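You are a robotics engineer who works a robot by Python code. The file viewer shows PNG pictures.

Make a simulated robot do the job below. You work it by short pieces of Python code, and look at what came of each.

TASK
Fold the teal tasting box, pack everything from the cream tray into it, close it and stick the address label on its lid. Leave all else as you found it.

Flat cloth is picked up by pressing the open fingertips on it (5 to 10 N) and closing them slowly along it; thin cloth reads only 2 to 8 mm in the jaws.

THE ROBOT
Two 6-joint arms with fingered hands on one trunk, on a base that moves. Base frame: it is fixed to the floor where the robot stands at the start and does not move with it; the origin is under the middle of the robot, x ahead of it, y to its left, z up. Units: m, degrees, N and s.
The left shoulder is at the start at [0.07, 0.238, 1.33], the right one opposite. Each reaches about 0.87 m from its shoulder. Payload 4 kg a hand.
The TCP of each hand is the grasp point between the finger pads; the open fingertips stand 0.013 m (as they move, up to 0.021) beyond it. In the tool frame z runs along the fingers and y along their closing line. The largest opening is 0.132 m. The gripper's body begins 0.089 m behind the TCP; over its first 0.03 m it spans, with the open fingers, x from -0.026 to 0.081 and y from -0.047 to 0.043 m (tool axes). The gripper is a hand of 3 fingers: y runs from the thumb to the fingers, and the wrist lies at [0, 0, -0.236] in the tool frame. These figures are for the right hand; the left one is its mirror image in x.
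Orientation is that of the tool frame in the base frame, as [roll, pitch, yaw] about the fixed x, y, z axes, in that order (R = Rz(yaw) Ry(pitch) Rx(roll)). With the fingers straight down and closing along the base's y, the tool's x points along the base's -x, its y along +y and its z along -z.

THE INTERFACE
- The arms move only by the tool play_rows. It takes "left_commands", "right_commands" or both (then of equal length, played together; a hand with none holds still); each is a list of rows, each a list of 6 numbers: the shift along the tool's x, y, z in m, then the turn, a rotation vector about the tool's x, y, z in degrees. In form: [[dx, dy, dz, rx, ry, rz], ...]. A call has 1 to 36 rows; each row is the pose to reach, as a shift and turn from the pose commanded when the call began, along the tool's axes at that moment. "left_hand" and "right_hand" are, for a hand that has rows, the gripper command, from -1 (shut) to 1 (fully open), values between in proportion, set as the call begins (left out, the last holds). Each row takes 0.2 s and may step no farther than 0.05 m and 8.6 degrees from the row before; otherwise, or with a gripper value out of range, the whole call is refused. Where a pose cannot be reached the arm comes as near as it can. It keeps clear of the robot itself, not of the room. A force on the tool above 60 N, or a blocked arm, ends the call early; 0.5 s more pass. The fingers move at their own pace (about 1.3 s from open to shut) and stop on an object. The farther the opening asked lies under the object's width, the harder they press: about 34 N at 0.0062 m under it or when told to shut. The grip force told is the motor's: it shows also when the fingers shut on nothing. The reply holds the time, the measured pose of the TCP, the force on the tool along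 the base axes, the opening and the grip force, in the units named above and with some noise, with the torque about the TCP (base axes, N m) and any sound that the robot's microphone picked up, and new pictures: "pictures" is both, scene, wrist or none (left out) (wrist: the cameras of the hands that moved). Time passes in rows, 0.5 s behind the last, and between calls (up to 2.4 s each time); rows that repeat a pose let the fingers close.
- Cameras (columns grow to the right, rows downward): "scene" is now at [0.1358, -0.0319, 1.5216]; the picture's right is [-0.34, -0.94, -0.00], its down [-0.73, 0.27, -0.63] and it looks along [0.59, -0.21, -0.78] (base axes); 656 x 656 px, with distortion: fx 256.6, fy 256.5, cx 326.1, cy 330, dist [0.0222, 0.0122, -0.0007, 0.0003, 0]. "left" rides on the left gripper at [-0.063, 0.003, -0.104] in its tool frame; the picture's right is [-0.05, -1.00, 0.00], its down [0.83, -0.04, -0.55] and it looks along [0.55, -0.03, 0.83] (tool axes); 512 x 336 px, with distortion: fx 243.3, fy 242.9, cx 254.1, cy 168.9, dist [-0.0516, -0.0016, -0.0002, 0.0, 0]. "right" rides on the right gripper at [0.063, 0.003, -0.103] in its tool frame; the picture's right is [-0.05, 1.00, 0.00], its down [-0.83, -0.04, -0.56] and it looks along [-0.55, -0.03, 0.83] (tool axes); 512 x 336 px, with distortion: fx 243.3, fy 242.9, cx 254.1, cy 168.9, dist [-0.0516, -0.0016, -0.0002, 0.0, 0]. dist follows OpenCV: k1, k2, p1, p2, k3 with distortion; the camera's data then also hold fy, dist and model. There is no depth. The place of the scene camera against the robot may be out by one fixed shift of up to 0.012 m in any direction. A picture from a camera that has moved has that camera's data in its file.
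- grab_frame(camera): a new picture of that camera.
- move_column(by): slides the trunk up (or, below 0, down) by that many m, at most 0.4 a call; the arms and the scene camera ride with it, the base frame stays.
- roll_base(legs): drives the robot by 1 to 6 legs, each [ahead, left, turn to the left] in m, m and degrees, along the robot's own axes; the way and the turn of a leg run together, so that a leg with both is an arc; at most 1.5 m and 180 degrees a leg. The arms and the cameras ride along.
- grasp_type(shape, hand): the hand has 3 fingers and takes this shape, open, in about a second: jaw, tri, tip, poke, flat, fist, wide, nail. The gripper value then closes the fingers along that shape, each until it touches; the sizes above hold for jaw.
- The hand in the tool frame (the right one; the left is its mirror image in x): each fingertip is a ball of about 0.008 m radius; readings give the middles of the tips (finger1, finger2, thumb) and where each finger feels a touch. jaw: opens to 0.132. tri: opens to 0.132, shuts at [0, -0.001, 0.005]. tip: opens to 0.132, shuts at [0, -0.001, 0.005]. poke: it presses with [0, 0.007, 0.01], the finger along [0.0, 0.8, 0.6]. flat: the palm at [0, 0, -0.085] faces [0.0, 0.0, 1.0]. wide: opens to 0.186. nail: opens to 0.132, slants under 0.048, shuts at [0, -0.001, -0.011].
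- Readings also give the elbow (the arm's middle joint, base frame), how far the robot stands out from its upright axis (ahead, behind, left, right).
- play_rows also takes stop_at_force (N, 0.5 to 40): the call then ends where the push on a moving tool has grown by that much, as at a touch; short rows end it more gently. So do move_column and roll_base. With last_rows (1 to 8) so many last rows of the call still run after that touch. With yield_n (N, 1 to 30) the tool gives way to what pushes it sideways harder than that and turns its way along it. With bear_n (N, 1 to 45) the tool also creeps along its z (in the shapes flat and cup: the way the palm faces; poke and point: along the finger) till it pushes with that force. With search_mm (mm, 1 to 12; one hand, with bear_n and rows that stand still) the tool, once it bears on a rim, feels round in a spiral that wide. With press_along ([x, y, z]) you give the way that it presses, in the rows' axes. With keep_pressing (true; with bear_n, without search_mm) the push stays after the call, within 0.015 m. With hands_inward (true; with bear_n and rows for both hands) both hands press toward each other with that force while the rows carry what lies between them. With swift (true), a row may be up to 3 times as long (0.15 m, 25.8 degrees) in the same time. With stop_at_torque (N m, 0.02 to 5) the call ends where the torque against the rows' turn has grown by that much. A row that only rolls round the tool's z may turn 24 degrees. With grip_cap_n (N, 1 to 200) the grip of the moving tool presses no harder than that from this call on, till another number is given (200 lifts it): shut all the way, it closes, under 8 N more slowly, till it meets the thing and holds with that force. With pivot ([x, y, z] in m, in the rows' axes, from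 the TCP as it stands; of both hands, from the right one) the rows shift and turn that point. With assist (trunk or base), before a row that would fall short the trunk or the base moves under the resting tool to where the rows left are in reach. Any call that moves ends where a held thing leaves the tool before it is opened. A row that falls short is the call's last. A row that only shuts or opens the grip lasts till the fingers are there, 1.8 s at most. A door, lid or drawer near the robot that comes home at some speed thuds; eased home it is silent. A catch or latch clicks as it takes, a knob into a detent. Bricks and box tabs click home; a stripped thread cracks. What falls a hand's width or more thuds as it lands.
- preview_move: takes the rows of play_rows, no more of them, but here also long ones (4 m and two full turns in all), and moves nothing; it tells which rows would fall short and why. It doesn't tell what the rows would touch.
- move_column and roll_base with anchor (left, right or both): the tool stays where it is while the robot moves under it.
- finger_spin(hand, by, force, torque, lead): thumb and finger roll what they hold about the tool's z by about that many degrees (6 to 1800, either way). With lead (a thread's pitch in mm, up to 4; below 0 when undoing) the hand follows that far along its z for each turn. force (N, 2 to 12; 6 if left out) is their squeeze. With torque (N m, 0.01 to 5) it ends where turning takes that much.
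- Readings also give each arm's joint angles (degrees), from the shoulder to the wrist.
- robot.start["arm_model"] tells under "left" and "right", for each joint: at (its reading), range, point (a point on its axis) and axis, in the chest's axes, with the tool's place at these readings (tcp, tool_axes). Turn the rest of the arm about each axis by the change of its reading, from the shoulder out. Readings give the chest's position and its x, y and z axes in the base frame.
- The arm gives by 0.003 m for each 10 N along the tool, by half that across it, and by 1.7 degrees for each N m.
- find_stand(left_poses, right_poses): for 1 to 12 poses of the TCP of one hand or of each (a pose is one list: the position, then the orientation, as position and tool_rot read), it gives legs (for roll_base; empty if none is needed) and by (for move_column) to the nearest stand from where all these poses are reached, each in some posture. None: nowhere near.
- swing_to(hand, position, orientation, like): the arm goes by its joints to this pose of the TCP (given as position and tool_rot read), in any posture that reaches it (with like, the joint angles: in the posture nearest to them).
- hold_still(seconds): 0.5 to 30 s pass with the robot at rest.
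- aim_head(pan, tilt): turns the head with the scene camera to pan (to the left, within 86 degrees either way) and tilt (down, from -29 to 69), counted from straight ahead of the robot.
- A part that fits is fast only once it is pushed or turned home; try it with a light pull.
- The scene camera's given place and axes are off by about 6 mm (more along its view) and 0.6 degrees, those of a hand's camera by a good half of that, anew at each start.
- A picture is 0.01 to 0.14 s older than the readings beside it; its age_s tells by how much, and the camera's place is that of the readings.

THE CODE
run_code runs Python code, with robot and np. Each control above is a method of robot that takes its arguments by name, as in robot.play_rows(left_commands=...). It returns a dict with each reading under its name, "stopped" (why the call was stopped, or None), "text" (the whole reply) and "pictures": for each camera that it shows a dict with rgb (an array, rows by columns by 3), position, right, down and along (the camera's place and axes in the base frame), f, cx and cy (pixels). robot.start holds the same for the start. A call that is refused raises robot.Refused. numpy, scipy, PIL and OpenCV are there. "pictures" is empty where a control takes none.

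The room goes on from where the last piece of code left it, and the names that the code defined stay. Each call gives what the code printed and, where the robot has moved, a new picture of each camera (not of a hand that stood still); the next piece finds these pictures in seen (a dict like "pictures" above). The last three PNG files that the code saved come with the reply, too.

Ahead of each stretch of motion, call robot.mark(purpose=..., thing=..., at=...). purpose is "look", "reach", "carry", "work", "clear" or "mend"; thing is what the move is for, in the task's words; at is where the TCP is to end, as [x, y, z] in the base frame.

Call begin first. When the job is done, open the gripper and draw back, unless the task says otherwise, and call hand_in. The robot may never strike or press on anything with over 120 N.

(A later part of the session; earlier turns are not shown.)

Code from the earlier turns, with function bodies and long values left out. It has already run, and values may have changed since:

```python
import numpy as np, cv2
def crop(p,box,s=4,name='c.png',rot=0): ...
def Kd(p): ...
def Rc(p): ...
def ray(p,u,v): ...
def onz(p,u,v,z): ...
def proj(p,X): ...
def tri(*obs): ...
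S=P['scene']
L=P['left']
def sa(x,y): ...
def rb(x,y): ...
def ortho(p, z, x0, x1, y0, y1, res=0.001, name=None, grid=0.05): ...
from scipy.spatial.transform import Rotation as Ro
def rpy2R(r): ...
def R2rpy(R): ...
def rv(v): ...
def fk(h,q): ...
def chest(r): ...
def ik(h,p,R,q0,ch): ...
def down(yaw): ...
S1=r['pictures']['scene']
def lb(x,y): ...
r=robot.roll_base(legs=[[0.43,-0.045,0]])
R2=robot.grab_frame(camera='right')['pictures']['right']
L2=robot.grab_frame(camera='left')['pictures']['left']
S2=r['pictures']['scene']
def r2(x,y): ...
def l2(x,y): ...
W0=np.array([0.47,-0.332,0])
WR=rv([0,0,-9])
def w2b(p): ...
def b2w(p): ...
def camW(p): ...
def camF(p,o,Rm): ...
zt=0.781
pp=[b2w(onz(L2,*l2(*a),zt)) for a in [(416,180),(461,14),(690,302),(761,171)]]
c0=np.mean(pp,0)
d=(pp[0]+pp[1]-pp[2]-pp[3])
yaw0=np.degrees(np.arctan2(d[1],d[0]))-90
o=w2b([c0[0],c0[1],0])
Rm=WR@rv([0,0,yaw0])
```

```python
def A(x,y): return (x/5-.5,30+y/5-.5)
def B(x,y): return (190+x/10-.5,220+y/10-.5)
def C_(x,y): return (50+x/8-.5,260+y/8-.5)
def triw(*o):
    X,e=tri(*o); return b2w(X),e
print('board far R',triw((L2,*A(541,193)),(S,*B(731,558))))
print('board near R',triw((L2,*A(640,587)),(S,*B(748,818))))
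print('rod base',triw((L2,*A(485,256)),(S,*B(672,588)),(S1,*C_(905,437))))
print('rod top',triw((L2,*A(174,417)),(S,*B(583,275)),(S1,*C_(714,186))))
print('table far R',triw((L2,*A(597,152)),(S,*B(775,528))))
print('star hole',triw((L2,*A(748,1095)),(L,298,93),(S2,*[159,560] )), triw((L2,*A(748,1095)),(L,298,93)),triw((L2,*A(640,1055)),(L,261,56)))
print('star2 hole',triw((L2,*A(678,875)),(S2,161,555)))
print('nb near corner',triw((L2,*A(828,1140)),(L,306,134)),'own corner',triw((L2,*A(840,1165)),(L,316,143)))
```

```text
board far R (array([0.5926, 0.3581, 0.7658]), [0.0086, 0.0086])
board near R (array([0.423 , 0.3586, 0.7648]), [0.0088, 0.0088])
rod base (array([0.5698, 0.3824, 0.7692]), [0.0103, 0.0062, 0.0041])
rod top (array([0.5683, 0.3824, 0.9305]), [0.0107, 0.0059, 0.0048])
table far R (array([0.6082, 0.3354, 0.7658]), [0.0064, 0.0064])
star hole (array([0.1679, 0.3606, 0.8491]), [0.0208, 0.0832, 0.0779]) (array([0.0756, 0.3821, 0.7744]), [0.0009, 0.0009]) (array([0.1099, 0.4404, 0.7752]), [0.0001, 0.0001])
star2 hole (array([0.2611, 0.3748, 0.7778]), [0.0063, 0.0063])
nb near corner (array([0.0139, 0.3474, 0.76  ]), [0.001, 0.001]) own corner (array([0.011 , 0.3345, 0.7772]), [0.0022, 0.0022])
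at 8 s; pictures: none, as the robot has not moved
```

```python
from scipy.spatial.transform import Slerp
ST={'r':r}
ZT=0.779
class Fr:
    def __init__(s,o,yaw): s.o=np.array(o,float); s.yaw=yaw; s.R=rv([0,0,yaw])
    def p(s,v): return s.o+s.R@np.array(v,float)
    def inv(s,v): return (np.array(v,float)-s.o)@s.R
    def cam(s,p): return camF(p,s.o,s.R)
def boxW(x,y,yaw): return Fr(w2b([x,y,ZT]),yaw-9)
def meas(h):
    r=ST['r']; return np.array(r[h+'_position'],float),rpy2R(r[h+'_tool_rot'])
def ori(zdir,ydir):
    z=np.array(zdir,float);z/=np.linalg.norm(z);y=np.array(ydir,float);y=y-z*(y@z);y/=np.linalg.norm(y)
    return np.array([np.cross(y,z),y,z]).T
def ang(A,B): return np.degrees(np.linalg.norm(Ro.from_matrix(A.T@B).as_rotvec()))
def mix(a,b,t):
    return a[0]+(b[0]-a[0])*t, a[1]@Ro.from_rotvec(Ro.from_matrix(a[1].T@b[1]).as_rotvec()*t).as_matrix()
def smooth(w,rad):
    if len(w)<3 or not rad: return w
    out=[w[0]]
    for i in range(1,len(w)-1):
        la=np.linalg.norm(w[i][0]-w[i-1][0])+1e-9;lb_=np.linalg.norm(w[i][0]-w[i+1][0])+1e-9
        a=mix(w[i],w[i-1],min(.5,rad/la));b=mix(w[i],w[i+1],min(.5,rad/lb_))
        for t in np.linspace(0,1,7): out.append(mix(mix(a,w[i],t),mix(w[i],b,t),t))
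    return out+[w[-1]]
def costs(w,v,om): return np.r_[0,np.cumsum([max(np.linalg.norm(b[0]-a[0])/v,ang(a[1],b[1])/om,1e-6) for a,b in zip(w,w[1:])])]
def sample(w,c,n,ease):
    st=np.ones(n)
    if ease and n>=4: st[0]=.55;st[-1]=.45
    s=np.cumsum(st)/st.sum()*c[-1];out=[]
    for x in s:
        i=min(np.searchsorted(c,x,side='right')-1,len(w)-2);out.append(mix(w[i],w[i+1],min(1,(x-c[i])/(c[i+1]-c[i]))))
    return out
def plan(left=None,right=None,v=0.04,om=8.2,rad=0.03,ease=True,n=None,start=None):
    ws={};N=1
    for h,w in(('left',left),('right',right)):
        if w is None: continue
        s=(start or {}).get(h) or meas(h)
        w=smooth([s]+[(np.array(p,float),R) for p,R in w],rad);c=costs(w,v,om);ws[h]=(w,c)
        k=int(np.ceil(c[-1]));N=max(N,k+(1 if ease and k>=3 else 0))
    N=n or N
    return {h:sample(w,c,N,ease) for h,(w,c) in ws.items()}
def torows(s,poses): return [list(map(float,np.r_[s[1].T@(p-s[0]),np.degrees(Ro.from_matrix(s[1].T@R).as_rotvec())])) for p,R in poses]
CARD=[w2b(p) for p in([0.2016,-0.114,1.04],[0.2157,-0.527,1.045],[0.065,-0.53,0.78],[0.05,-0.115,0.78])]
cardpts=np.array([CARD[0]*(1-a)*(1-b)+CARD[1]*a*(1-b)+CARD[2]*a*b+CARD[3]*(1-a)*b for a in np.linspace(0,1,30) for b in np.linspace(0,1,15)])
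rodpts=np.array([w2b([0.569,y,z]) for y in(0.382,0.44,0.5) for z in np.linspace(.77,.935,10)])
def segd(P_,a,b):
    d=b-a;t=np.clip((P_-a)@d/(d@d),0,1);return np.linalg.norm(P_-a-np.outer(t,d),axis=1).min()
def check(pl,ch=None,q0=None,verbose=True):
    ch=ch or chest(ST['r']);res={}
    for h,ps in pl.items():
        q=(q0 or {}).get(h,ST['r'][h+'_joint angles']);em=0;cm=9;rm=9;js=[]
        for p,R in ps:
            q,e,pts=ik(h,p,R,q,ch);em=max(em,e);js.append(q)
            segs=[(pts[1],pts[3],.055),(pts[3],pts[5],.055),(pts[5],p-R[:,2]*.11,.055),(p-R[:,2]*.11,p,.03)]
            cm=min(cm,min(segd(cardpts,a,b)-rr for a,b,rr in segs));rm=min(rm,min(segd(rodpts,a,b)-rr for a,b,rr in segs))
        js=np.array(js);res[h]=q
        if verbose: print(h,len(ps),'rows ikerr %.3f card %.3f rods %.3f'%(em,cm,rm),'q',q.round(0),'j2min %.0f j4min %.0f |j6|max %.0f |j7|max %.0f'%(js[:,1].min(),js[:,3].min(),abs(js[:,5]).max(),abs(js[:,6]).max()))
    return res
def preview(pl):
    t=robot.preview_move(**{h+'_commands':torows(meas(h),ps) for h,ps in pl.items()});print(t['text'][:700])
FRM={'f':None}
def brief(r,hs=('left','right')):
    F=FRM['f']
    if r.get('stopped'): print('STOPPED:',r['stopped'])
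    for h in hs:
        p=np.array(r[h+'_position']);R=rpy2R(r[h+'_tool_rot'])
        print(h,'p',F.inv(p),'F',(np.array(r[h+'_force'])@F.R).round(1),'w',r[h+'_width'],'g',r[h+'_finger_force'],'tips',[F.inv(p+R@np.array(t)).round(4).tolist() for t in r[h+'_fingertips']])
    known=set(robot.start.keys())
    for k in r:
        if k not in known: print('  ',k,':',r[k])
def run(pl,lh=None,rh=None,hold=0,quiet=False,cmd0=None,**kw):
    a={}
    for h,ps in pl.items():
        a[h+'_commands']=torows((cmd0 or {}).get(h) or meas(h),ps+[ps[-1]]*hold)
    if lh is not None: a['left_hand']=lh
    if rh is not None: a['right_hand']=rh
    r=robot.play_rows(**a,**kw);ST['r']=r
    if not quiet: brief(r)
    return r
def g(w): return float(np.clip(2*w/0.132-1,-1,1))
def pic(c): return robot.grab_frame(camera=c)['pictures'][c]
B0=boxW(0.6045,0.1265,-22.4);B1=boxW(0.465,0.078,10);FRM['f']=B0
def boxat(t):
    yaw=-22.4+32.4*t
    return boxW(0.6045+(0.465-0.6045)*t**1.6,0.1265+(0.078-0.1265)*min(1,t*2.2)-0.012*np.sin(np.pi*t),yaw)
outline=np.array([[-.15,.115],[-.145,.165],[-.132,.188],[-.08,.188],[-.073,.2],[-.071,.272],[-.04,.276],[0,.272],[.04,.276],[.071,.272]])
for t in np.linspace(0,1,11):
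    F=boxat(t);Lp=np.array([b2w(F.p([a,b,0])) for a,b in outline]);Rp=np.array([b2w(F.p([a,-b,0])) for a,b in outline])
    print(round(t,1),'left max y %.3f at x %.3f'%(Lp[:,1].max(),Lp[Lp[:,1].argmax(),0]),'right min y %.3f at x %.3f'%(Rp[:,1].min(),Rp[Rp[:,1].argmin(),0]),'min x %.3f'%min(Lp[:,0].min(),Rp[:,0].min()))
for tilt in(15,25):
  Rd=ori([np.sin(np.radians(tilt)),0,-np.cos(np.radians(tilt))],[0,-1,0])
  pl={'left':[(boxat(t).p([-0.035,0.055,0.014]),boxat(t).R@Rd) for t in np.linspace(0,1,6)]}
  check({'left':pl['left'][:1]},q0={'left':[40,0,0,40,0,-80,-90]});check(pl,q0={'left':[40,0,0,40,0,-80,-90]})
for hh,pp_,RR in(('tray',[(418,821),(778,804),(742,552),(446,566)],0.793),):
    print([b2w(onz(R2,*r2(*a),RR)) for a in pp_])
```

```text
0.0 left max y 0.405 at x 0.643 right min y -0.152 at x 0.566 min x 0.408
0.1 left max y 0.392 at x 0.623 right min y -0.168 at x 0.579 min x 0.410
0.2 left max y 0.379 at x 0.600 right min y -0.183 at x 0.588 min x 0.409
0.3 left max y 0.366 at x 0.575 right min y -0.196 at x 0.594 min x 0.406
0.4 left max y 0.352 at x 0.547 right min y -0.208 at x 0.598 min x 0.402
0.5 left max y 0.345 at x 0.549 right min y -0.213 at x 0.568 min x 0.397
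0.6 left max y 0.344 at x 0.517 right min y -0.211 at x 0.569 min x 0.387
0.7 left max y 0.344 at x 0.564 right min y -0.208 at x 0.487 min x 0.375
0.8 left max y 0.349 at x 0.530 right min y -0.207 at x 0.484 min x 0.350
0.9 left max y 0.353 at x 0.494 right min y -0.204 at x 0.479 min x 0.323
1.0 left max y 0.358 at x 0.488 right min y -0.202 at x 0.442 min x 0.294
left 1 rows ikerr 0.004 card 0.345 rods 0.122 q [  41.   -2.    0.   11.    6.  -37. -116.] j2min -2 j4min 11 |j6|max 37 |j7|max 116
left 6 rows ikerr 0.078 card 0.220 rods 0.122 q [ 36. -16.   0.   2. -38. -43. -40.] j2min -16 j4min 2 |j6|max 43 |j7|max 116
left 1 rows ikerr 0.000 card 0.323 rods 0.115 q [  27.   -1.    0.   31.   15.  -36. -122.] j2min -1 j4min 31 |j6|max 36 |j7|max 122
left 6 rows ikerr 0.000 card 0.181 rods 0.115 q [-10. -17.   0.  76. -28. -42. -70.] j2min -17 j4min 31 |j6|max 42 |j7|max 122
[array([ 0.2972, -0.2038,  0.793 ]), array([ 0.2955, -0.4683,  0.793 ]), array([ 0.4923, -0.4682,  0.793 ]), array([ 0.4928, -0.2027,  0.793 ])]
at 8 s; pictures: none, as the robot has not moved
```

```python
WP=np.array([(0.6045,0.1265,-22.4),(0.592,0.078,-11),(0.565,0.06,7),(0.512,0.078,11),(0.465,0.10,10)])
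from scipy.interpolate import PchipInterpolator
pc=PchipInterpolator(np.linspace(0,1,len(WP)),WP)
def boxat(t): return boxW(*pc(t))
ol=np.vstack([np.linspace(a,b,8) for a,b in zip(outline,outline[1:])]+[np.linspace([.071,.272],[.075,.19],8),np.linspace([.075,.188],[.13,.188],8)])
for t in np.linspace(0,1,13):
    F=boxat(t);Lp=np.array([b2w(F.p([a,b,0])) for a,b in ol]);Rp=np.array([b2w(F.p([a,-b,0])) for a,b in ol])
    print(round(t,2),'rod %.3f'%(np.linalg.norm(Lp[:,:2]-[0.569,0.382],axis=1).min()-.007),'tray %.3f'%np.hypot(np.maximum(Rp[:,0]-0.493,0),np.maximum(Rp[:,1]+0.203,0)).min())
def tiltf(t): return [np.sin(np.radians(t)),0,-np.cos(np.radians(t))]
Rd=ori(tiltf(22),[0,-1,0])
tips=np.array([[-.0118,.048,.012],[.0115,.048,.012],[0,-.048,.011]])
best=min(np.arange(-6,6,.1),key=lambda a:abs(((rv([a,0,0])@Rd@tips.T)[2,:2]).min()-(rv([a,0,0])@Rd@tips.T)[2,2]))
Rd=rv([best,0,0])@Rd;print(best)
pd=np.array([-0.035,0.05,0.02])
q=check({'left':[(boxat(t).p(pd),boxat(t).R@Rd) for t in np.linspace(0,1,9)]},q0={'left':[30,0,0,40,0,-40,-110]})
q=check({'left':[(B0.p(pd+[0,0,.07]),B0.R@Rd)]},q0={'left':[30,0,0,40,0,-40,-110]})
robot.mark(purpose="reach",thing="teal tasting box",at=B0.p(pd).tolist())
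r=robot.swing_to(hand='left',position=B0.p(pd+[0,0,.07]).tolist(),orientation=R2rpy(B0.R@Rd).tolist(),like=q['left'].tolist());ST['r']=r
brief(r);print(r['left_joint angles'])
L3=pic('left');ortho(B0.cam(L3),ZT+.002,-0.16,0.3,-0.25,0.3,0.0005,'a.png',0.02)
```

```text
0.0 rod 0.028 tray 0.073
0.08 rod 0.043 tray 0.056
0.17 rod 0.027 tray 0.036
0.25 rod 0.017 tray 0.019
0.33 rod 0.027 tray 0.007
0.42 rod 0.039 tray 0.023
0.5 rod 0.036 tray 0.032
0.58 rod 0.032 tray 0.026
0.67 rod 0.029 tray 0.015
0.75 rod 0.039 tray 0.001
0.83 rod 0.051 tray 0.007
0.92 rod 0.063 tray 0.015
1.0 rod 0.068 tray 0.023
-3.20000000000001
left 9 rows ikerr 0.000 card 0.199 rods 0.113 q [-10. -13.   0.  79. -17. -47. -75.] j2min -15 j4min 30 |j6|max 47 |j7|max 122
left 1 rows ikerr 0.000 card 0.316 rods 0.124 q [  20.   -0.    0.   59.   12.  -60. -116.] j2min -0 j4min 59 |j6|max 60 |j7|max 116
left p [-0.0326  0.0495  0.0887] F [ 0.4 -0.8  0.2] w 0.1318 g 0.1 tips [[-0.0416, -0.0252, 0.0837], [-0.0202, -0.0247, 0.0928], [-0.0318, 0.1238, 0.081]]
right p [-0.0351 -0.5562  0.4324] F [0.  1.3 0.1] w 0.1317 g 0.1 tips [[-0.0742, -0.4918, 0.4275], [-0.0526, -0.4835, 0.4268], [-0.0073, -0.6255, 0.429]]
[20.0, -0.7, 0.0, 58.9, 11.9, -60.1, -115.8]
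at 14 s; pictures: scene, left, a.png
```

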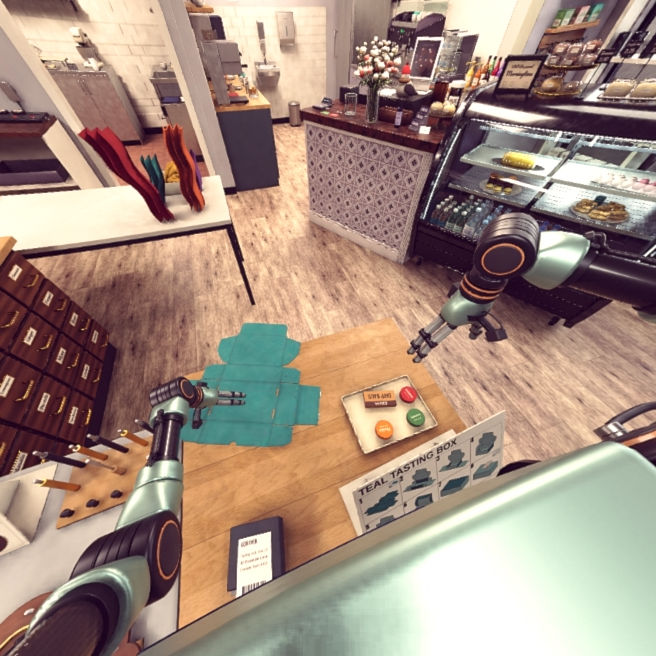

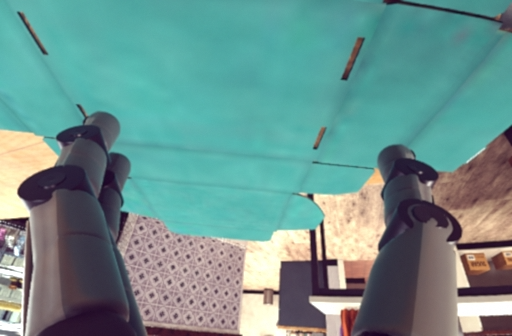

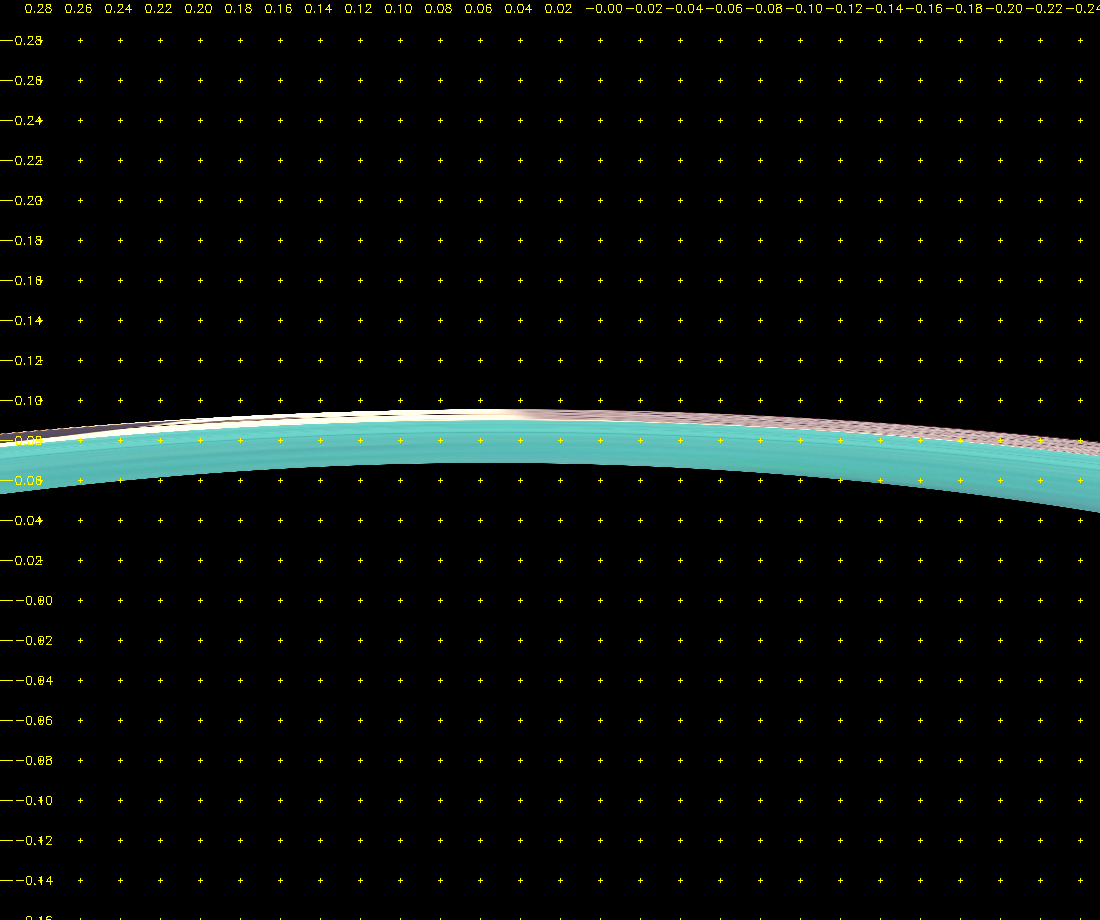

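```python
ortho(B0.cam(L3),.002,-0.16,0.3,-0.25,0.3,0.0005,'a.png',0.02)
r=run(plan(left=[(B0.p(pd+[0,0,.01]),B0.R@Rd)],v=0.02),lh=g(0.08))
r=run(plan(left=[(B0.p(pd+[0,0,-.015]),B0.R@Rd)],v=0.003,ease=False),stop_at_force=4)
print(r['text'])
```

```text
left p [-0.0381  0.0508  0.0319] F [ 0.5 -1.  -0.1] w 0.0789 g 0.1 tips [[-0.0476, 0.0026, 0.0248], [-0.0248, 0.0043, 0.0329], [-0.0367, 0.0999, 0.0251]]
right p [-0.0351 -0.5561  0.4325] F [-0.1  0.3  0.9] w 0.1317 g 0.1 tips [[-0.0742, -0.4917, 0.4276], [-0.0527, -0.4834, 0.4269], [-0.0074, -0.6254, 0.4291]]
   left joints allow a turn about the tool's z of : [50.0, -290.0]
STOPPED: stopped in row 6 (left hand): the force on the tool changed by as much as was asked; the commanded pose now lies on the row's line, as far along as the tool got
left p [-0.036   0.0505  0.0204] F [ 0.2 -0.6  1. ] w 0.0801 g 0.0 tips [[-0.0447, 0.0017, 0.0129], [-0.0227, 0.0039, 0.0211], [-0.0346, 0.0996, 0.014]]
right p [-0.035  -0.5563  0.4323] F [ 0.5 -0.4 -0.4] w 0.1317 g 0.1 tips [[-0.0741, -0.4919, 0.4274], [-0.0526, -0.4836, 0.4267], [-0.0073, -0.6256, 0.4289]]
   left_touch : [None, None, [-0.0051, -0.0529, 0.0137]]
   left joints allow a turn about the tool's z of : [50.0, -290.0]
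   stopped in row 6 (left hand) : the force on the tool changed by as much as was asked; the commanded pose now lies on the row's line, as far along as the tool got
time: 17.5
left_position: [1.0824, -0.2398, 0.7994]
left_tool_rot: [176.9, -22.2, -30.2]
left_force: [-0.1, -0.6, 1.0]
left_ft_torque: [0.04, -0.06, -0.03]
left_width: 0.0801
left_finger_force: 0.0
left_shape: jaw
left_fingertips: [[-0.0118, 0.0483, 0.0059], [0.0117, 0.0465, 0.0065], [-0.0002, -0.0494, 0.0042]]
left_touch: [-, -, [-0.0051, -0.0529, 0.0137]]
left_joint angles: [28.6, -0.3, 0.0, 31.7, 16.1, -41.6, -122.0]
left_elbow: [0.7548, -0.1386, 1.2024]
right_position: [0.7671, -0.7582, 1.2113]
right_tool_rot: [180.0, -0.2, 170.9]
right_force: [0.2, -0.6, -0.4]
right_ft_torque: [-0.02, -0.04, 0.0]
right_width: 0.1317
right_finger_force: 0.1
right_shape: jaw
right_fingertips: [[0.0117, 0.0744, 0.0049], [-0.0114, 0.0739, 0.0056], [0.0006, -0.0746, 0.0034]]
right_joint angles: [-0.5, 83.1, 0.0, 131.1, 84.5, -94.1, -49.1]
right_elbow: [0.4822, -0.8985, 1.4323]
left joints allow a turn about the tool's z of: [50.0, -290.0]
trunk travel left (down, up): [-0.915, 0.025]
robot x, y, heading: [0.47, -0.3318, -8.9]
stands out: [0.624, 0.271, 0.291, 0.63]
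chest position: [0.474, -0.3362, 1.4685]
chest axes: [[0.9877, -0.1566, -0.0021], [0.1566, 0.9877, 0.0011], [0.0019, -0.0014, 1.0]]
head pan, tilt: [-20.0, 51.1]
stopped in row 6 (left hand): the force on the tool changed by as much as was asked; the commanded pose now lies on the row's line, as far along as the tool got
at 17 s; pictures: scene, left, a.png
```

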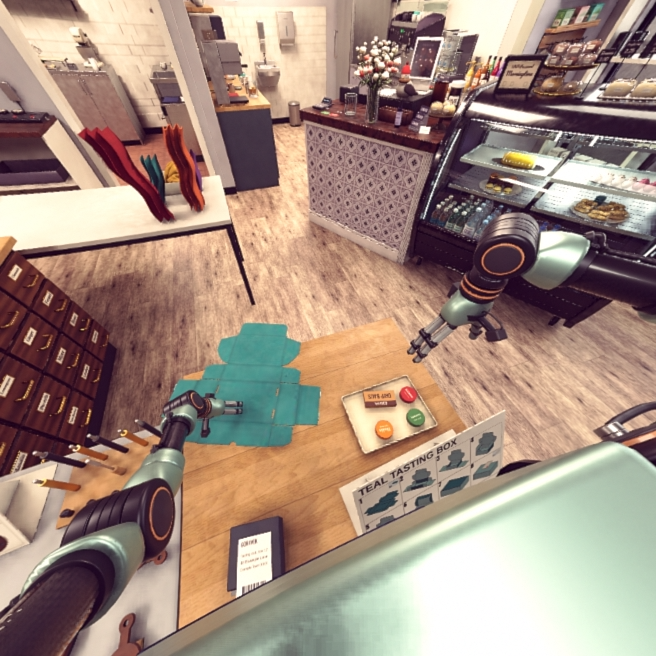

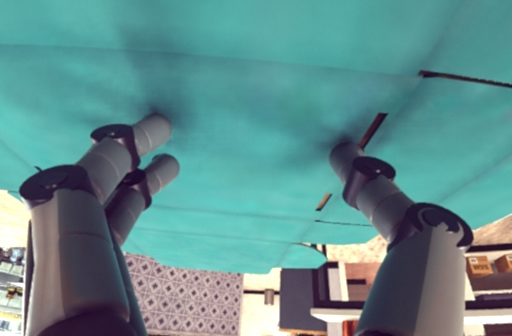

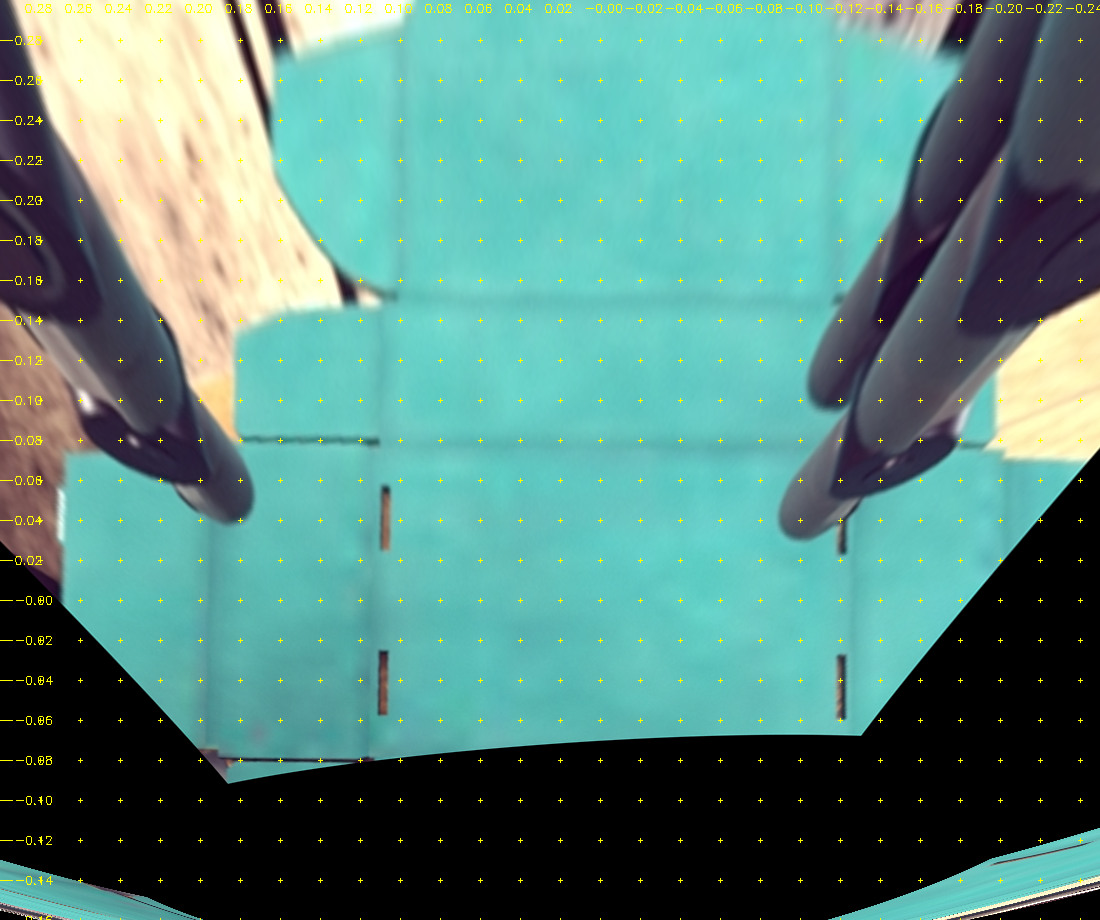

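```python
WP=np.array([(0.6045,0.1265,-22.4),(0.600,0.084,-10),(0.578,0.068,8),(0.52,0.089,12),(0.465,0.102,10)])
pc=PchipInterpolator(np.linspace(0,1,len(WP)),WP)
for t in np.linspace(0,1,13):
    F=boxat(t);Lp=np.array([b2w(F.p([a,b,0])) for a,b in ol]);Rp=np.array([b2w(F.p([a,-b,0])) for a,b in ol])
    print(round(t,2),'rod %.3f'%(np.linalg.norm(Lp[:,:2]-[0.569,0.382],axis=1).min()-.007),'tray %.3f'%np.hypot(np.maximum(Rp[:,0]-0.493,0),np.maximum(Rp[:,1]+0.203,0)).min(),end=' | ')
p,R=meas('left');ph=B0.inv(p);Rh=B0.R.T@R
def dn(h): return (meas(h)[1].T@np.array([0,0,-1.])).tolist()
robot.mark(purpose="carry",thing="teal tasting box",at=boxat(1).p(ph).tolist())
ps=[(p,R)]*3+[(boxat(t).p(ph),boxat(t).R@Rh) for t in np.linspace(0,0.55,13)[1:]]
r=run({'left':ps},bear_n=7,press_along=dn('left'),keep_pressing=True)
L4=pic('left');S4=pic('scene')
ortho(boxat(.55).cam(L4),.003,-0.16,0.3,-0.25,0.3,0.0005,'a.png',0.02)
ortho(camW(S4),0.782,0.2,0.95,-0.5,0.5,0.001,'b.png',0.1)
```

```text
0.0 rod 0.028 tray 0.073 | 0.08 rod 0.043 tray 0.058 | 0.17 rod 0.027 tray 0.040 | 0.25 rod 0.013 tray 0.027 | 0.33 rod 0.021 tray 0.019 | 0.42 rod 0.033 tray 0.040 | 0.5 rod 0.030 tray 0.051 | 0.58 rod 0.023 tray 0.045 | 0.67 rod 0.017 tray 0.033 | 0.75 rod 0.031 tray 0.018 | 0.83 rod 0.047 tray 0.016 | 0.92 rod 0.061 tray 0.021 | 1.0 rod 0.066 tray 0.025 | left p [-0.0416 -0.0202  0.0208] F [2.5 1.7 6.7] w 0.0811 g 0.1 tips [[-0.0309, -0.0708, 0.0142], [-0.0116, -0.0582, 0.0215], [-0.059, 0.0258, 0.0145]]
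right p [-0.0342 -0.5575  0.433 ] F [-0.5  1.  -0.1] w 0.1317 g 0.0 tips [[-0.0732, -0.4931, 0.4281], [-0.0517, -0.4848, 0.4274], [-0.0064, -0.6268, 0.4296]]
   left_still pressing with : 7
   left_touch : [[-0.0158, 0.0521, 0.014], None, [-0.0047, -0.0535, 0.0134]]
   left hand out of reach, approached as far as the arm can : row 12 (row 12: the arm would meet the robot's body; short by 0.008 m and 3.0 degrees)
   left joints allow a turn about the tool's z of : [90.0, -250.0]
at 20 s; pictures: scene, left, a.png, b.png
```

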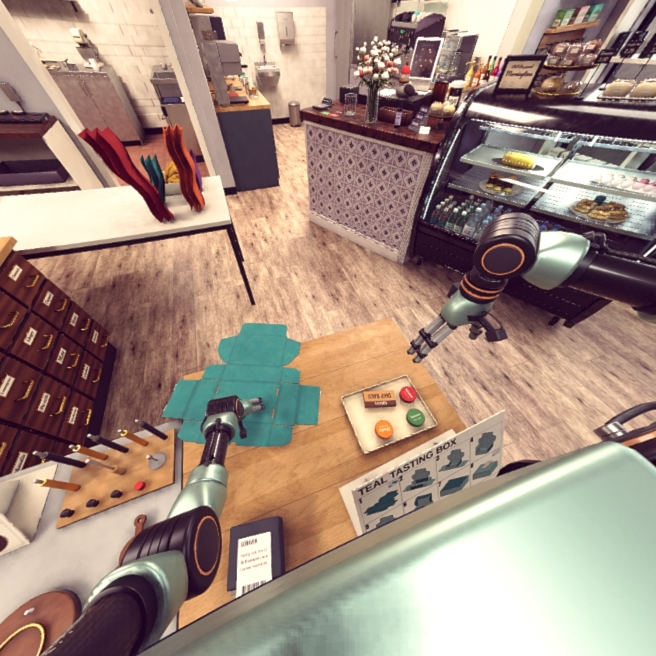

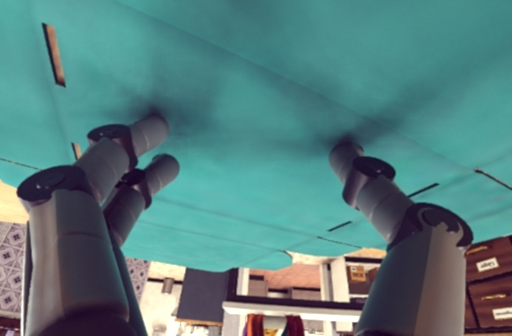

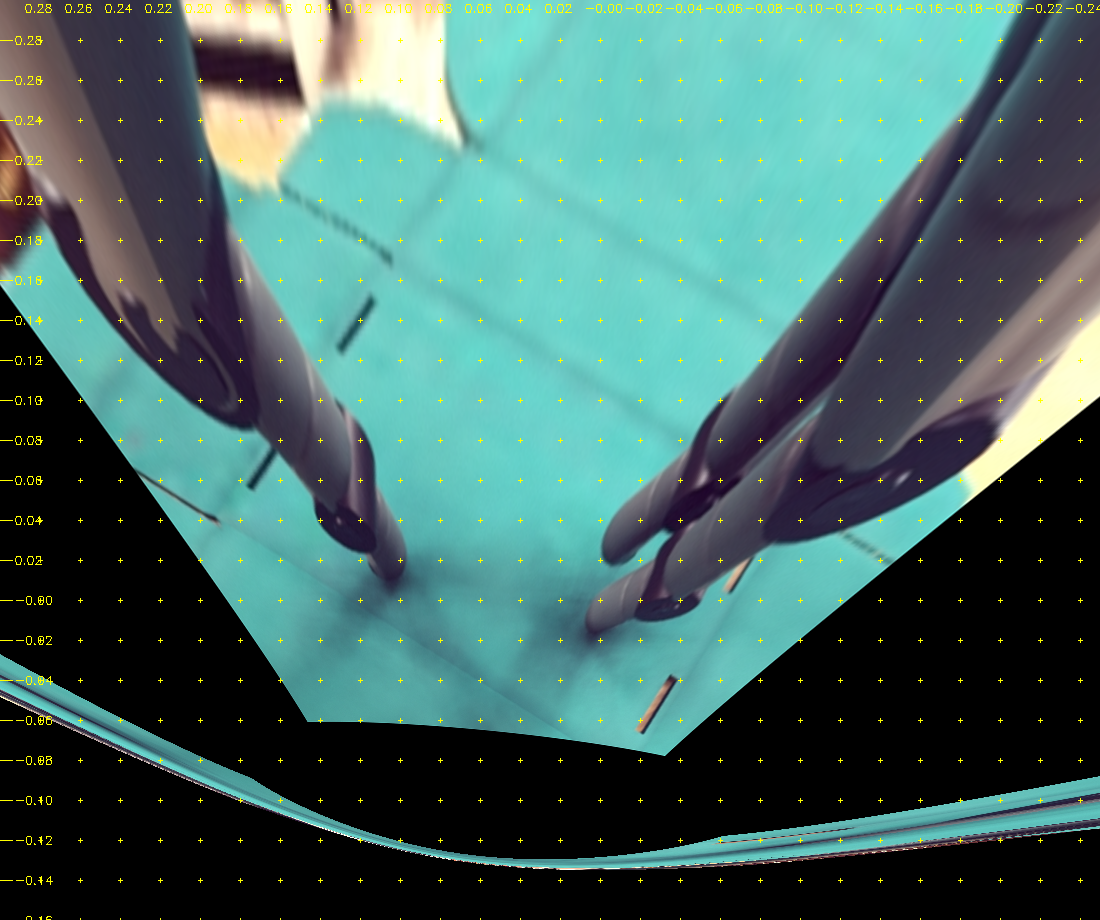

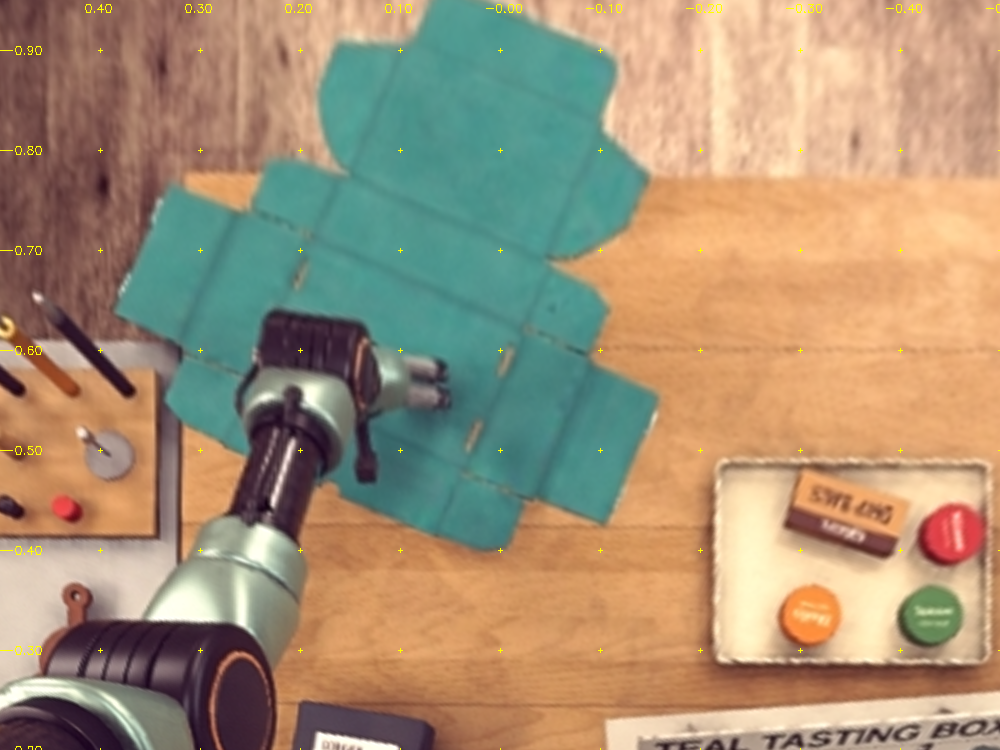

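```python
p,R=meas('left')
robot.mark(purpose="reach",thing="teal tasting box, front wall",at=B0.p([-0.16,0.05,0.07]).tolist())
r=run(plan(left=[(p+B0.R@np.array([-0.03,-0.01,0.07]),R)],v=0.03),lh=g(0.04),quiet=True)
r=robot.roll_base(legs=[[0.035,0,12]]);ST['r']=r;brief(r);print(r['robot x, y, heading'],b2w(list(r['robot x, y, heading'][:2])+[0]))
r=robot.grasp_type(shape='nail',hand='left');ST['r']=r;brief(r);print(r['left_fingertips'])
L5=pic('left');crop(L5,(0,0,512,336),2,'a.png')
```

```text
left p [-0.0897  0.0824  0.0207] F [ 0.2 -1.6  6.3] w 0.0415 g 0.0 tips [[-0.0792, 0.051, 0.0128], [-0.0627, 0.0667, 0.022], [-0.1053, 0.1076, 0.0155]]
right p [ 0.0283 -0.4381  0.433 ] F [-1.   0.1 -0.3] w 0.1317 g 0.0 tips [[-0.0233, -0.3833, 0.4281], [-0.004, -0.3707, 0.4274], [0.0698, -0.5001, 0.4296]]
   left_touch : [[-0.0163, 0.0301, 0.0155], None, [-0.0049, -0.0333, 0.0139]]
[0.5039, -0.3369, 2.7] [0.0342 0.0005 0.    ]
left p [-0.0899  0.0841  0.0205] F [-0.3 -0.9  0.8] w 0.1309 g 0.0 tips [[-0.0564, 0.0197, 0.0138], [-0.038, 0.0325, 0.0228], [-0.1288, 0.1458, 0.0125]]
right p [ 0.0296 -0.4384  0.4314] F [-0.   0.2  0.9] w 0.1317 g 0.0 tips [[-0.022, -0.3835, 0.4265], [-0.0027, -0.3709, 0.4258], [0.0711, -0.5003, 0.428]]
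   left_touch : [None, None, [-0.0055, -0.0808, 0.0111]]
[[-0.0119, 0.0716, 0.0067], [0.0123, 0.0719, 0.0067], [0.0009, -0.0732, 0.0046]]
at 23 s; pictures: scene, right, left, a.png
```

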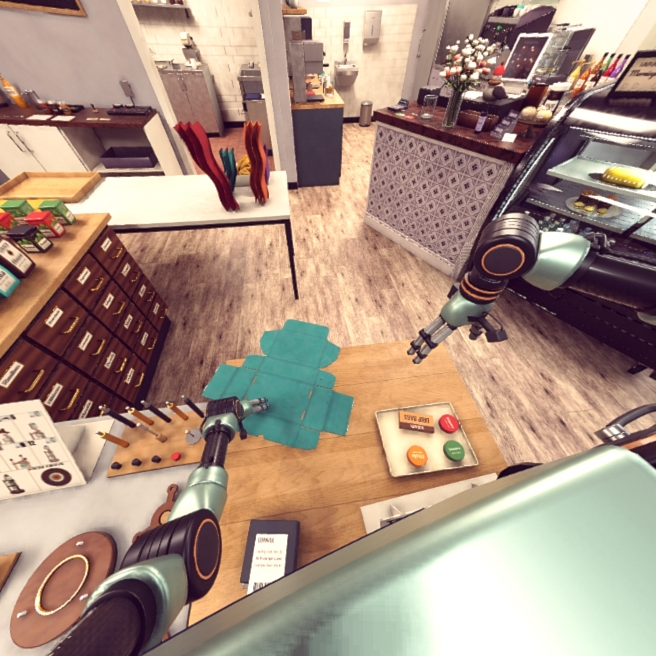

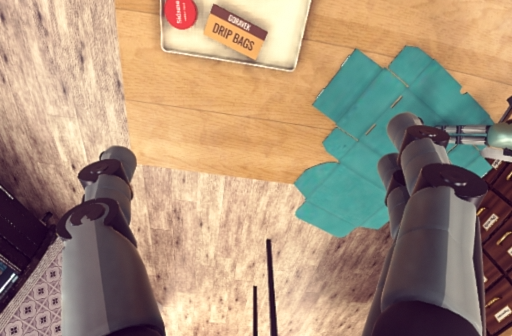

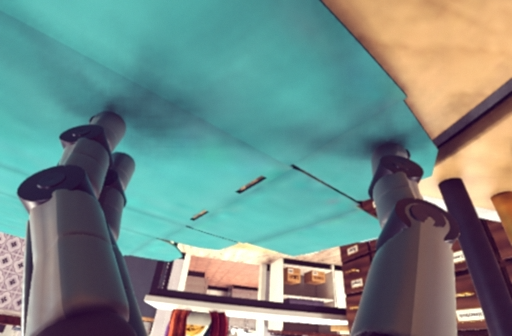

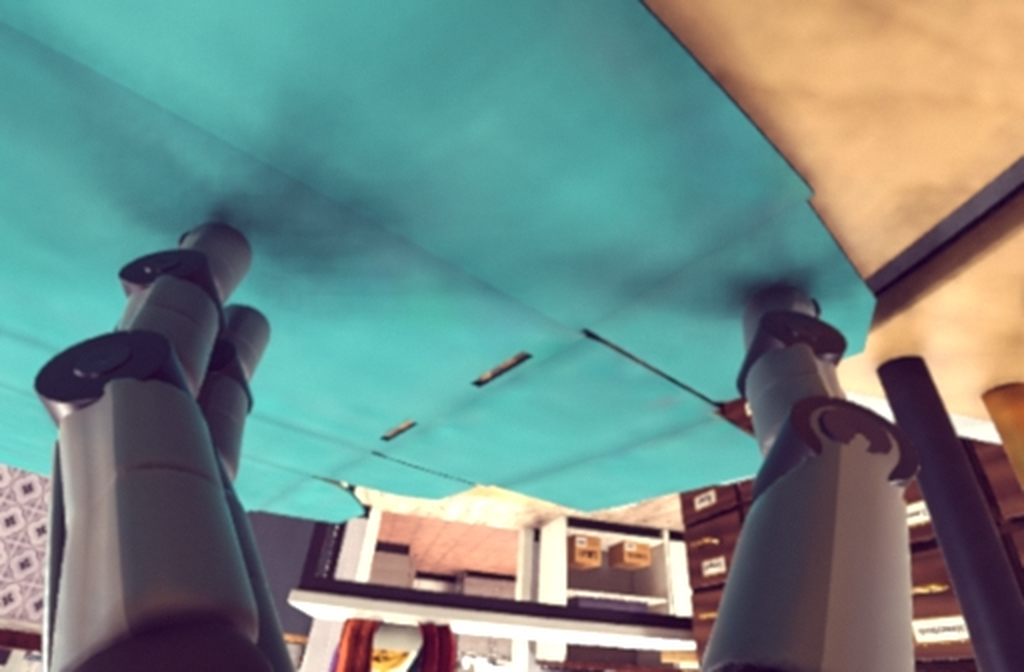

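```python
r=ST['r'];print(r['left_joint angles'])
p,R=meas('left')
t=robot.preview_move(left_commands=torows((p,R),[(p+[0,0,.02*k],R) for k in range(1,4)]));print(t.keys());print(t['text'])
def poseq(h,q):
    c,C=chest(ST['r']);a,b,_=fk(h,q);return C@a+c,C@b
for j1 in(-10,5,20,35,50):
    out=[]
    for j2 in(-8,-11,-14,-17,-20,-22.5):
        t=robot.preview_move(left_commands=torows((p,R),[poseq('left',[j1,0,0,60,0,-60,-80]),poseq('left',[j1,j2,0,60,0,-60,-80])]))['text']
        out.append((j2,'body' if 'body' in t else ('short' if 'short' in t and 'no row' not in t.lower() else 'ok')))
    print(j1,out)
print(t)
S5=pic('scene');R5=pic('right')
ortho(B0.cam(R5),.003,-0.2,0.42,-0.35,0.4,0.0007,'a.png',0.04)
```

```text
[17.4, -10.3, 0.0, 47.5, -10.6, -43.2, -81.9]
dict_keys(['stopped', 'text', 'left hand would fall short', 'left fingertips at the last pose, as now bent (base frame)', 'pictures'])
left hand would fall short: row 1, 2, 3 (row 1: the arm would meet the robot's body; short by 0.019 m and 0.0 degrees; no clear posture reaches the last pose from here; it does with the base 0.0 m ahead and -0.1 to the left; it does with the tool turned by [-9.0, -11.0, -3.0] degrees about the base axes; with assist the robot looks for a place from which the rows are in reach)
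left fingertips at the last pose, as now bent (base frame): [[1.049, -0.256, 0.854], [1.071, -0.255, 0.863], [1.052, -0.111, 0.85]]
-10 [(-8, 'ok'), (-11, 'ok'), (-14, 'body'), (-17, 'body'), (-20, 'body'), (-22.5, 'body')]
5 [(-8, 'ok'), (-11, 'body'), (-14, 'body'), (-17, 'body'), (-20, 'body'), (-22.5, 'body')]
20 [(-8, 'ok'), (-11, 'ok'), (-14, 'body'), (-17, 'body'), (-20, 'body'), (-22.5, 'body')]
35 [(-8, 'ok'), (-11, 'ok'), (-14, 'ok'), (-17, 'body'), (-20, 'body'), (-22.5, 'body')]
50 [(-8, 'ok'), (-11, 'ok'), (-14, 'ok'), (-17, 'ok'), (-20, 'body'), (-22.5, 'body')]
left hand would fall short: row 2 (row 2: the arm would meet the robot's body; short by 0.044 m and 3.0 degrees; the last pose is in reach with the trunk moved by -0.15 m; with assist the robot looks for a place from which the rows are in reach)
left fingertips at the last pose, as now bent (base frame): [[1.273, -0.412, 1.266], [1.289, -0.407, 1.283], [1.3, -0.276, 1.22]]
at 23 s; pictures: scene, a.png
```

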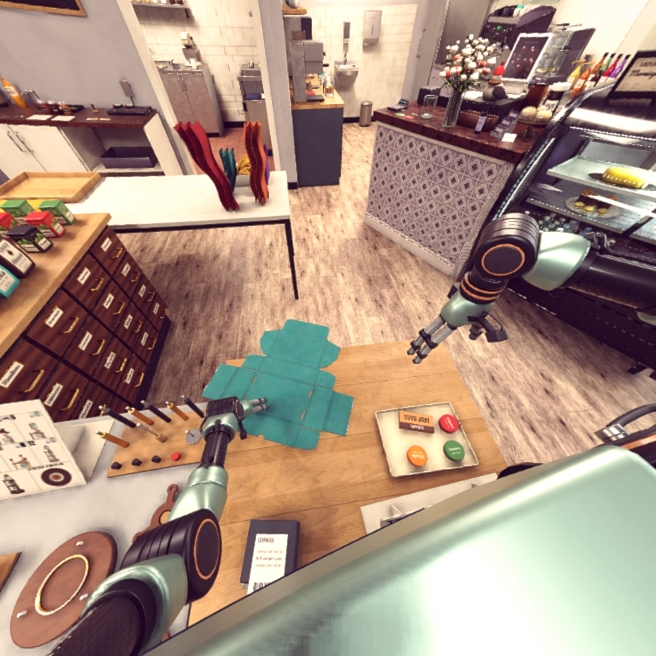

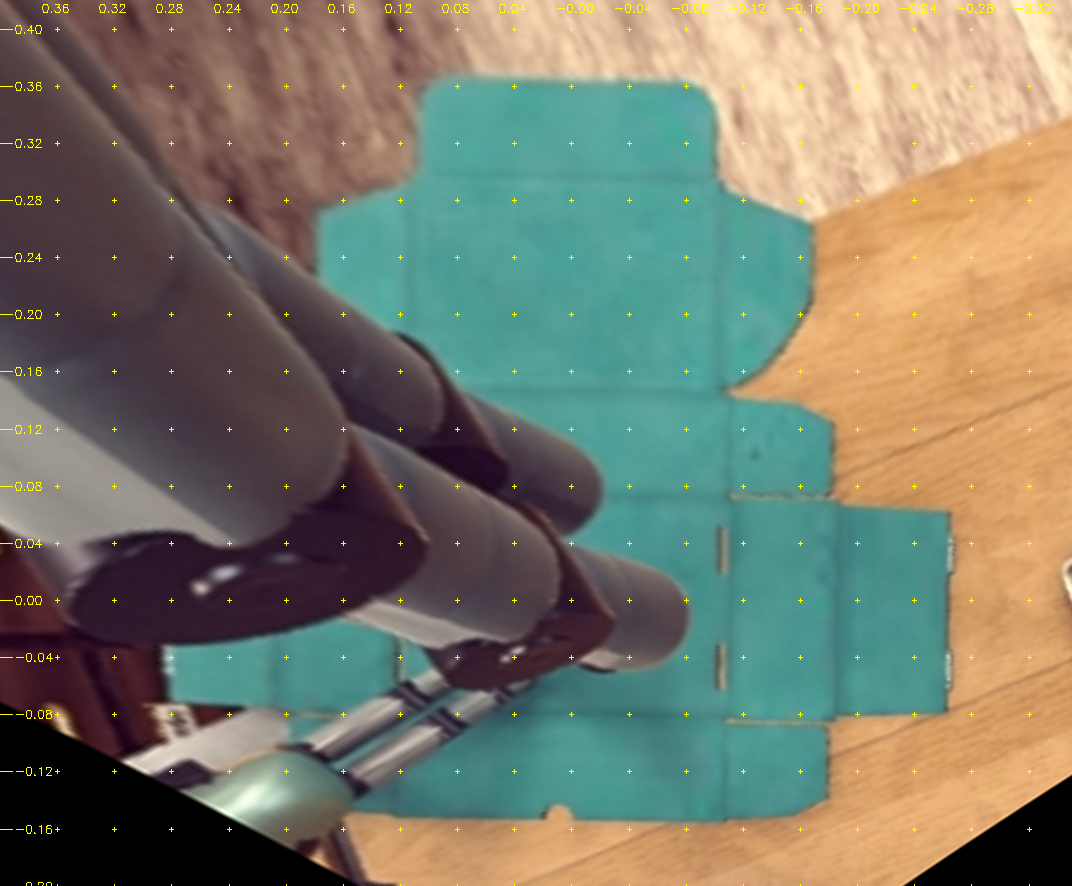

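```python
LOG=[]
def j2lim(j1): return np.interp(j1,[20,35,50,70],[-9.5,-13.5,-17,-20])
def check(pl,ch=None,q0=None,verbose=True):
    ch=ch or chest(ST['r']);res={}
    for h,ps in pl.items():
        q=(q0 or {}).get(h,ST['r'][h+'_joint angles']);em=0;cm=9;rm=9;js=[]
        for p,R in ps:
            q,e,pts=ik(h,p,R,q,ch);em=max(em,e);js.append(q)
            cam=p+R@np.array([.068 if h=='right' else -.068,0,-.11])
            segs=[(pts[1],pts[3],.055),(pts[3],pts[5],.055),(pts[5],p-R[:,2]*.11,.055),(p-R[:,2]*.11,p,.04),(cam,cam+[0,0,1e-3],.028)]
            cm=min(cm,min(segd(cardpts,a,b)-rr for a,b,rr in segs));rm=min(rm,min(segd(rodpts,a,b)-rr for a,b,rr in segs))
        js=np.array(js);res[h]=q;res[h+'_card']=cm;res[h+'_rod']=rm
        if verbose: print(h,len(ps),'rows ikerr %.3f card %.3f rods %.3f'%(em,cm,rm),'q',q.round(0),'j2margin %.0f j4min %.0f |j6| %.0f-%.0f |j7|max %.0f'%((js[:,1]-j2lim(js[:,0])).min(),js[:,3].min(),abs(js[:,5]).min(),abs(js[:,5]).max(),abs(js[:,6]).max()))
    return res
def pre(pl):
    t=robot.preview_move(**{h+'_commands':torows(meas(h),ps[:36]) for h,ps in pl.items()})
    bad=[k+': '+str(t[k]) for k in t if 'short' in k]
    return bad
def brief(r,hs=('left','right')):
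    F=FRM['f']
    if r.get('stopped'): print('STOPPED:',r['stopped'][:110])
    for h in hs:
        p=np.array(r[h+'_position']);R=rpy2R(r[h+'_tool_rot'])
        print(h,'p',F.inv(p),'F',(np.array(r[h+'_force'])@F.R).round(1),'w',r[h+'_width'],'g',r[h+'_finger_force'],'tips',[F.inv(p+R@np.array(t)).round(4).tolist() for t in r[h+'_fingertips']])
        if h+'_touch' in r: print('   touch',[None if t is None else F.inv(p+R@np.array(t)).round(4).tolist() for t in r[h+'_touch']])
    known=set(robot.start.keys())
    for k in r:
        if k not in known and 'joints allow' not in k and '_touch' not in k and not k.startswith('stopped'): print('  ',k,':',r[k])
def run(pl,lh=None,rh=None,hold=0,cmd0=None,force=False,chk=True,**kw):
    if chk:
        c=check(pl,verbose=False)
        for h in pl:
            if c[h+'_card']<0.012 or c[h+'_rod']<0.005:
                if not force: raise RuntimeError('clearance %s card %.3f rod %.3f'%(h,c[h+'_card'],c[h+'_rod']))
    bad=pre(pl)
    if bad and not force: raise RuntimeError(str(bad))
    a={}
    for h,ps in pl.items():
        a[h+'_commands']=torows((cmd0 or {}).get(h) or meas(h),ps+[ps[-1]]*hold)
    if lh is not None: a['left_hand']=lh
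    if rh is not None: a['right_hand']=rh
    r=robot.play_rows(**a,**kw);ST['r']=r;LOG.append(r['text'])
    brief(r,tuple(pl.keys()))
    if (r.get('stopped') and 'stop_at_force' not in kw) or any('out of reach' in k for k in r):
        if not force: raise RuntimeError('unexpected stop / short')
    return r
def dirv(az,t): return np.array([np.sin(np.radians(t))*np.cos(np.radians(az)),np.sin(np.radians(t))*np.sin(np.radians(az)),-np.cos(np.radians(t))])
Bx=Fr(B0.p([-0.001,0.0,0]),B0.yaw);FRM['f']=Bx
def BP(p,R): return (FRM['f'].p(p),FRM['f'].R@R)
Rn=ori(dirv(0,15),[1,0,0])
p,R=meas('left')
pl=plan(left=[(p+Bx.R@np.array([-.01,0.005,.025]),mix((p,R),BP([0,0,0],Rn),.35)[1]),BP([-0.14,0.075,0.05],Rn)],v=0.025,rad=0.01)
check(pl);print(pre(pl))
for az,t in((60,35),(70,40),(80,35),(45,40)):
    Rhld=ori(dirv(az,t),[1,0,0])
    for sg in(1,-1):
        Rhld=ori(dirv(az,t),np.cross([0,0,1],dirv(az,t))*sg)
        print(az,t,sg,end=' ');check({'right':[BP([-0.035,-0.06,0.018],Rhld)]},q0={'right':[30,0,0,40,0,-40,-90*sg]})
```

```text
left 8 rows ikerr 0.000 card 0.299 rods 0.093 q [ 10.  -7.   0.  66.   2. -64. -34.] j2margin -1 j4min 49 |j6| 46-64 |j7|max 78
[]
60 35 1 right 1 rows ikerr 0.000 card 0.053 rods 0.258 q [   8.  -17.    0.   52.   -2.  -28. -117.] j2margin -7 j4min 52 |j6| 28-28 |j7|max 117
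60 35 -1 right 1 rows ikerr 0.000 card 0.053 rods 0.258 q [  8. -17.   0.  52.  -2. -28.  63.] j2margin -7 j4min 52 |j6| 28-28 |j7|max 63
70 40 1 right 1 rows ikerr 0.000 card 0.048 rods 0.258 q [   8.  -13.    0.   50.   22.  -27. -145.] j2margin -4 j4min 50 |j6| 27-27 |j7|max 145
70 40 -1 right 1 rows ikerr 0.000 card 0.048 rods 0.258 q [  8. -13.   0.  50.  22. -27.  35.] j2margin -4 j4min 50 |j6| 27-27 |j7|max 35
80 35 1 right 1 rows ikerr 0.000 card 0.068 rods 0.258 q [  12.  -12.    0.   48.   21.  -37. -150.] j2margin -3 j4min 48 |j6| 37-37 |j7|max 150
80 35 -1 right 1 rows ikerr 0.000 card 0.068 rods 0.258 q [ 12. -12.   0.  48.  21. -37.  30.] j2margin -3 j4min 48 |j6| 37-37 |j7|max 30
45 40 1 right 1 rows ikerr 0.000 card 0.050 rods 0.258 q [  6. -20.   0.  49. -33. -18. -77.] j2margin -10 j4min 49 |j6| 18-18 |j7|max 77
45 40 -1 right 1 rows ikerr 0.000 card 0.050 rods 0.258 q [  6. -20.   0.  49. -33. -18. 103.] j2margin -10 j4min 49 |j6| 18-18 |j7|max 103
at 23 s; pictures: scene
```

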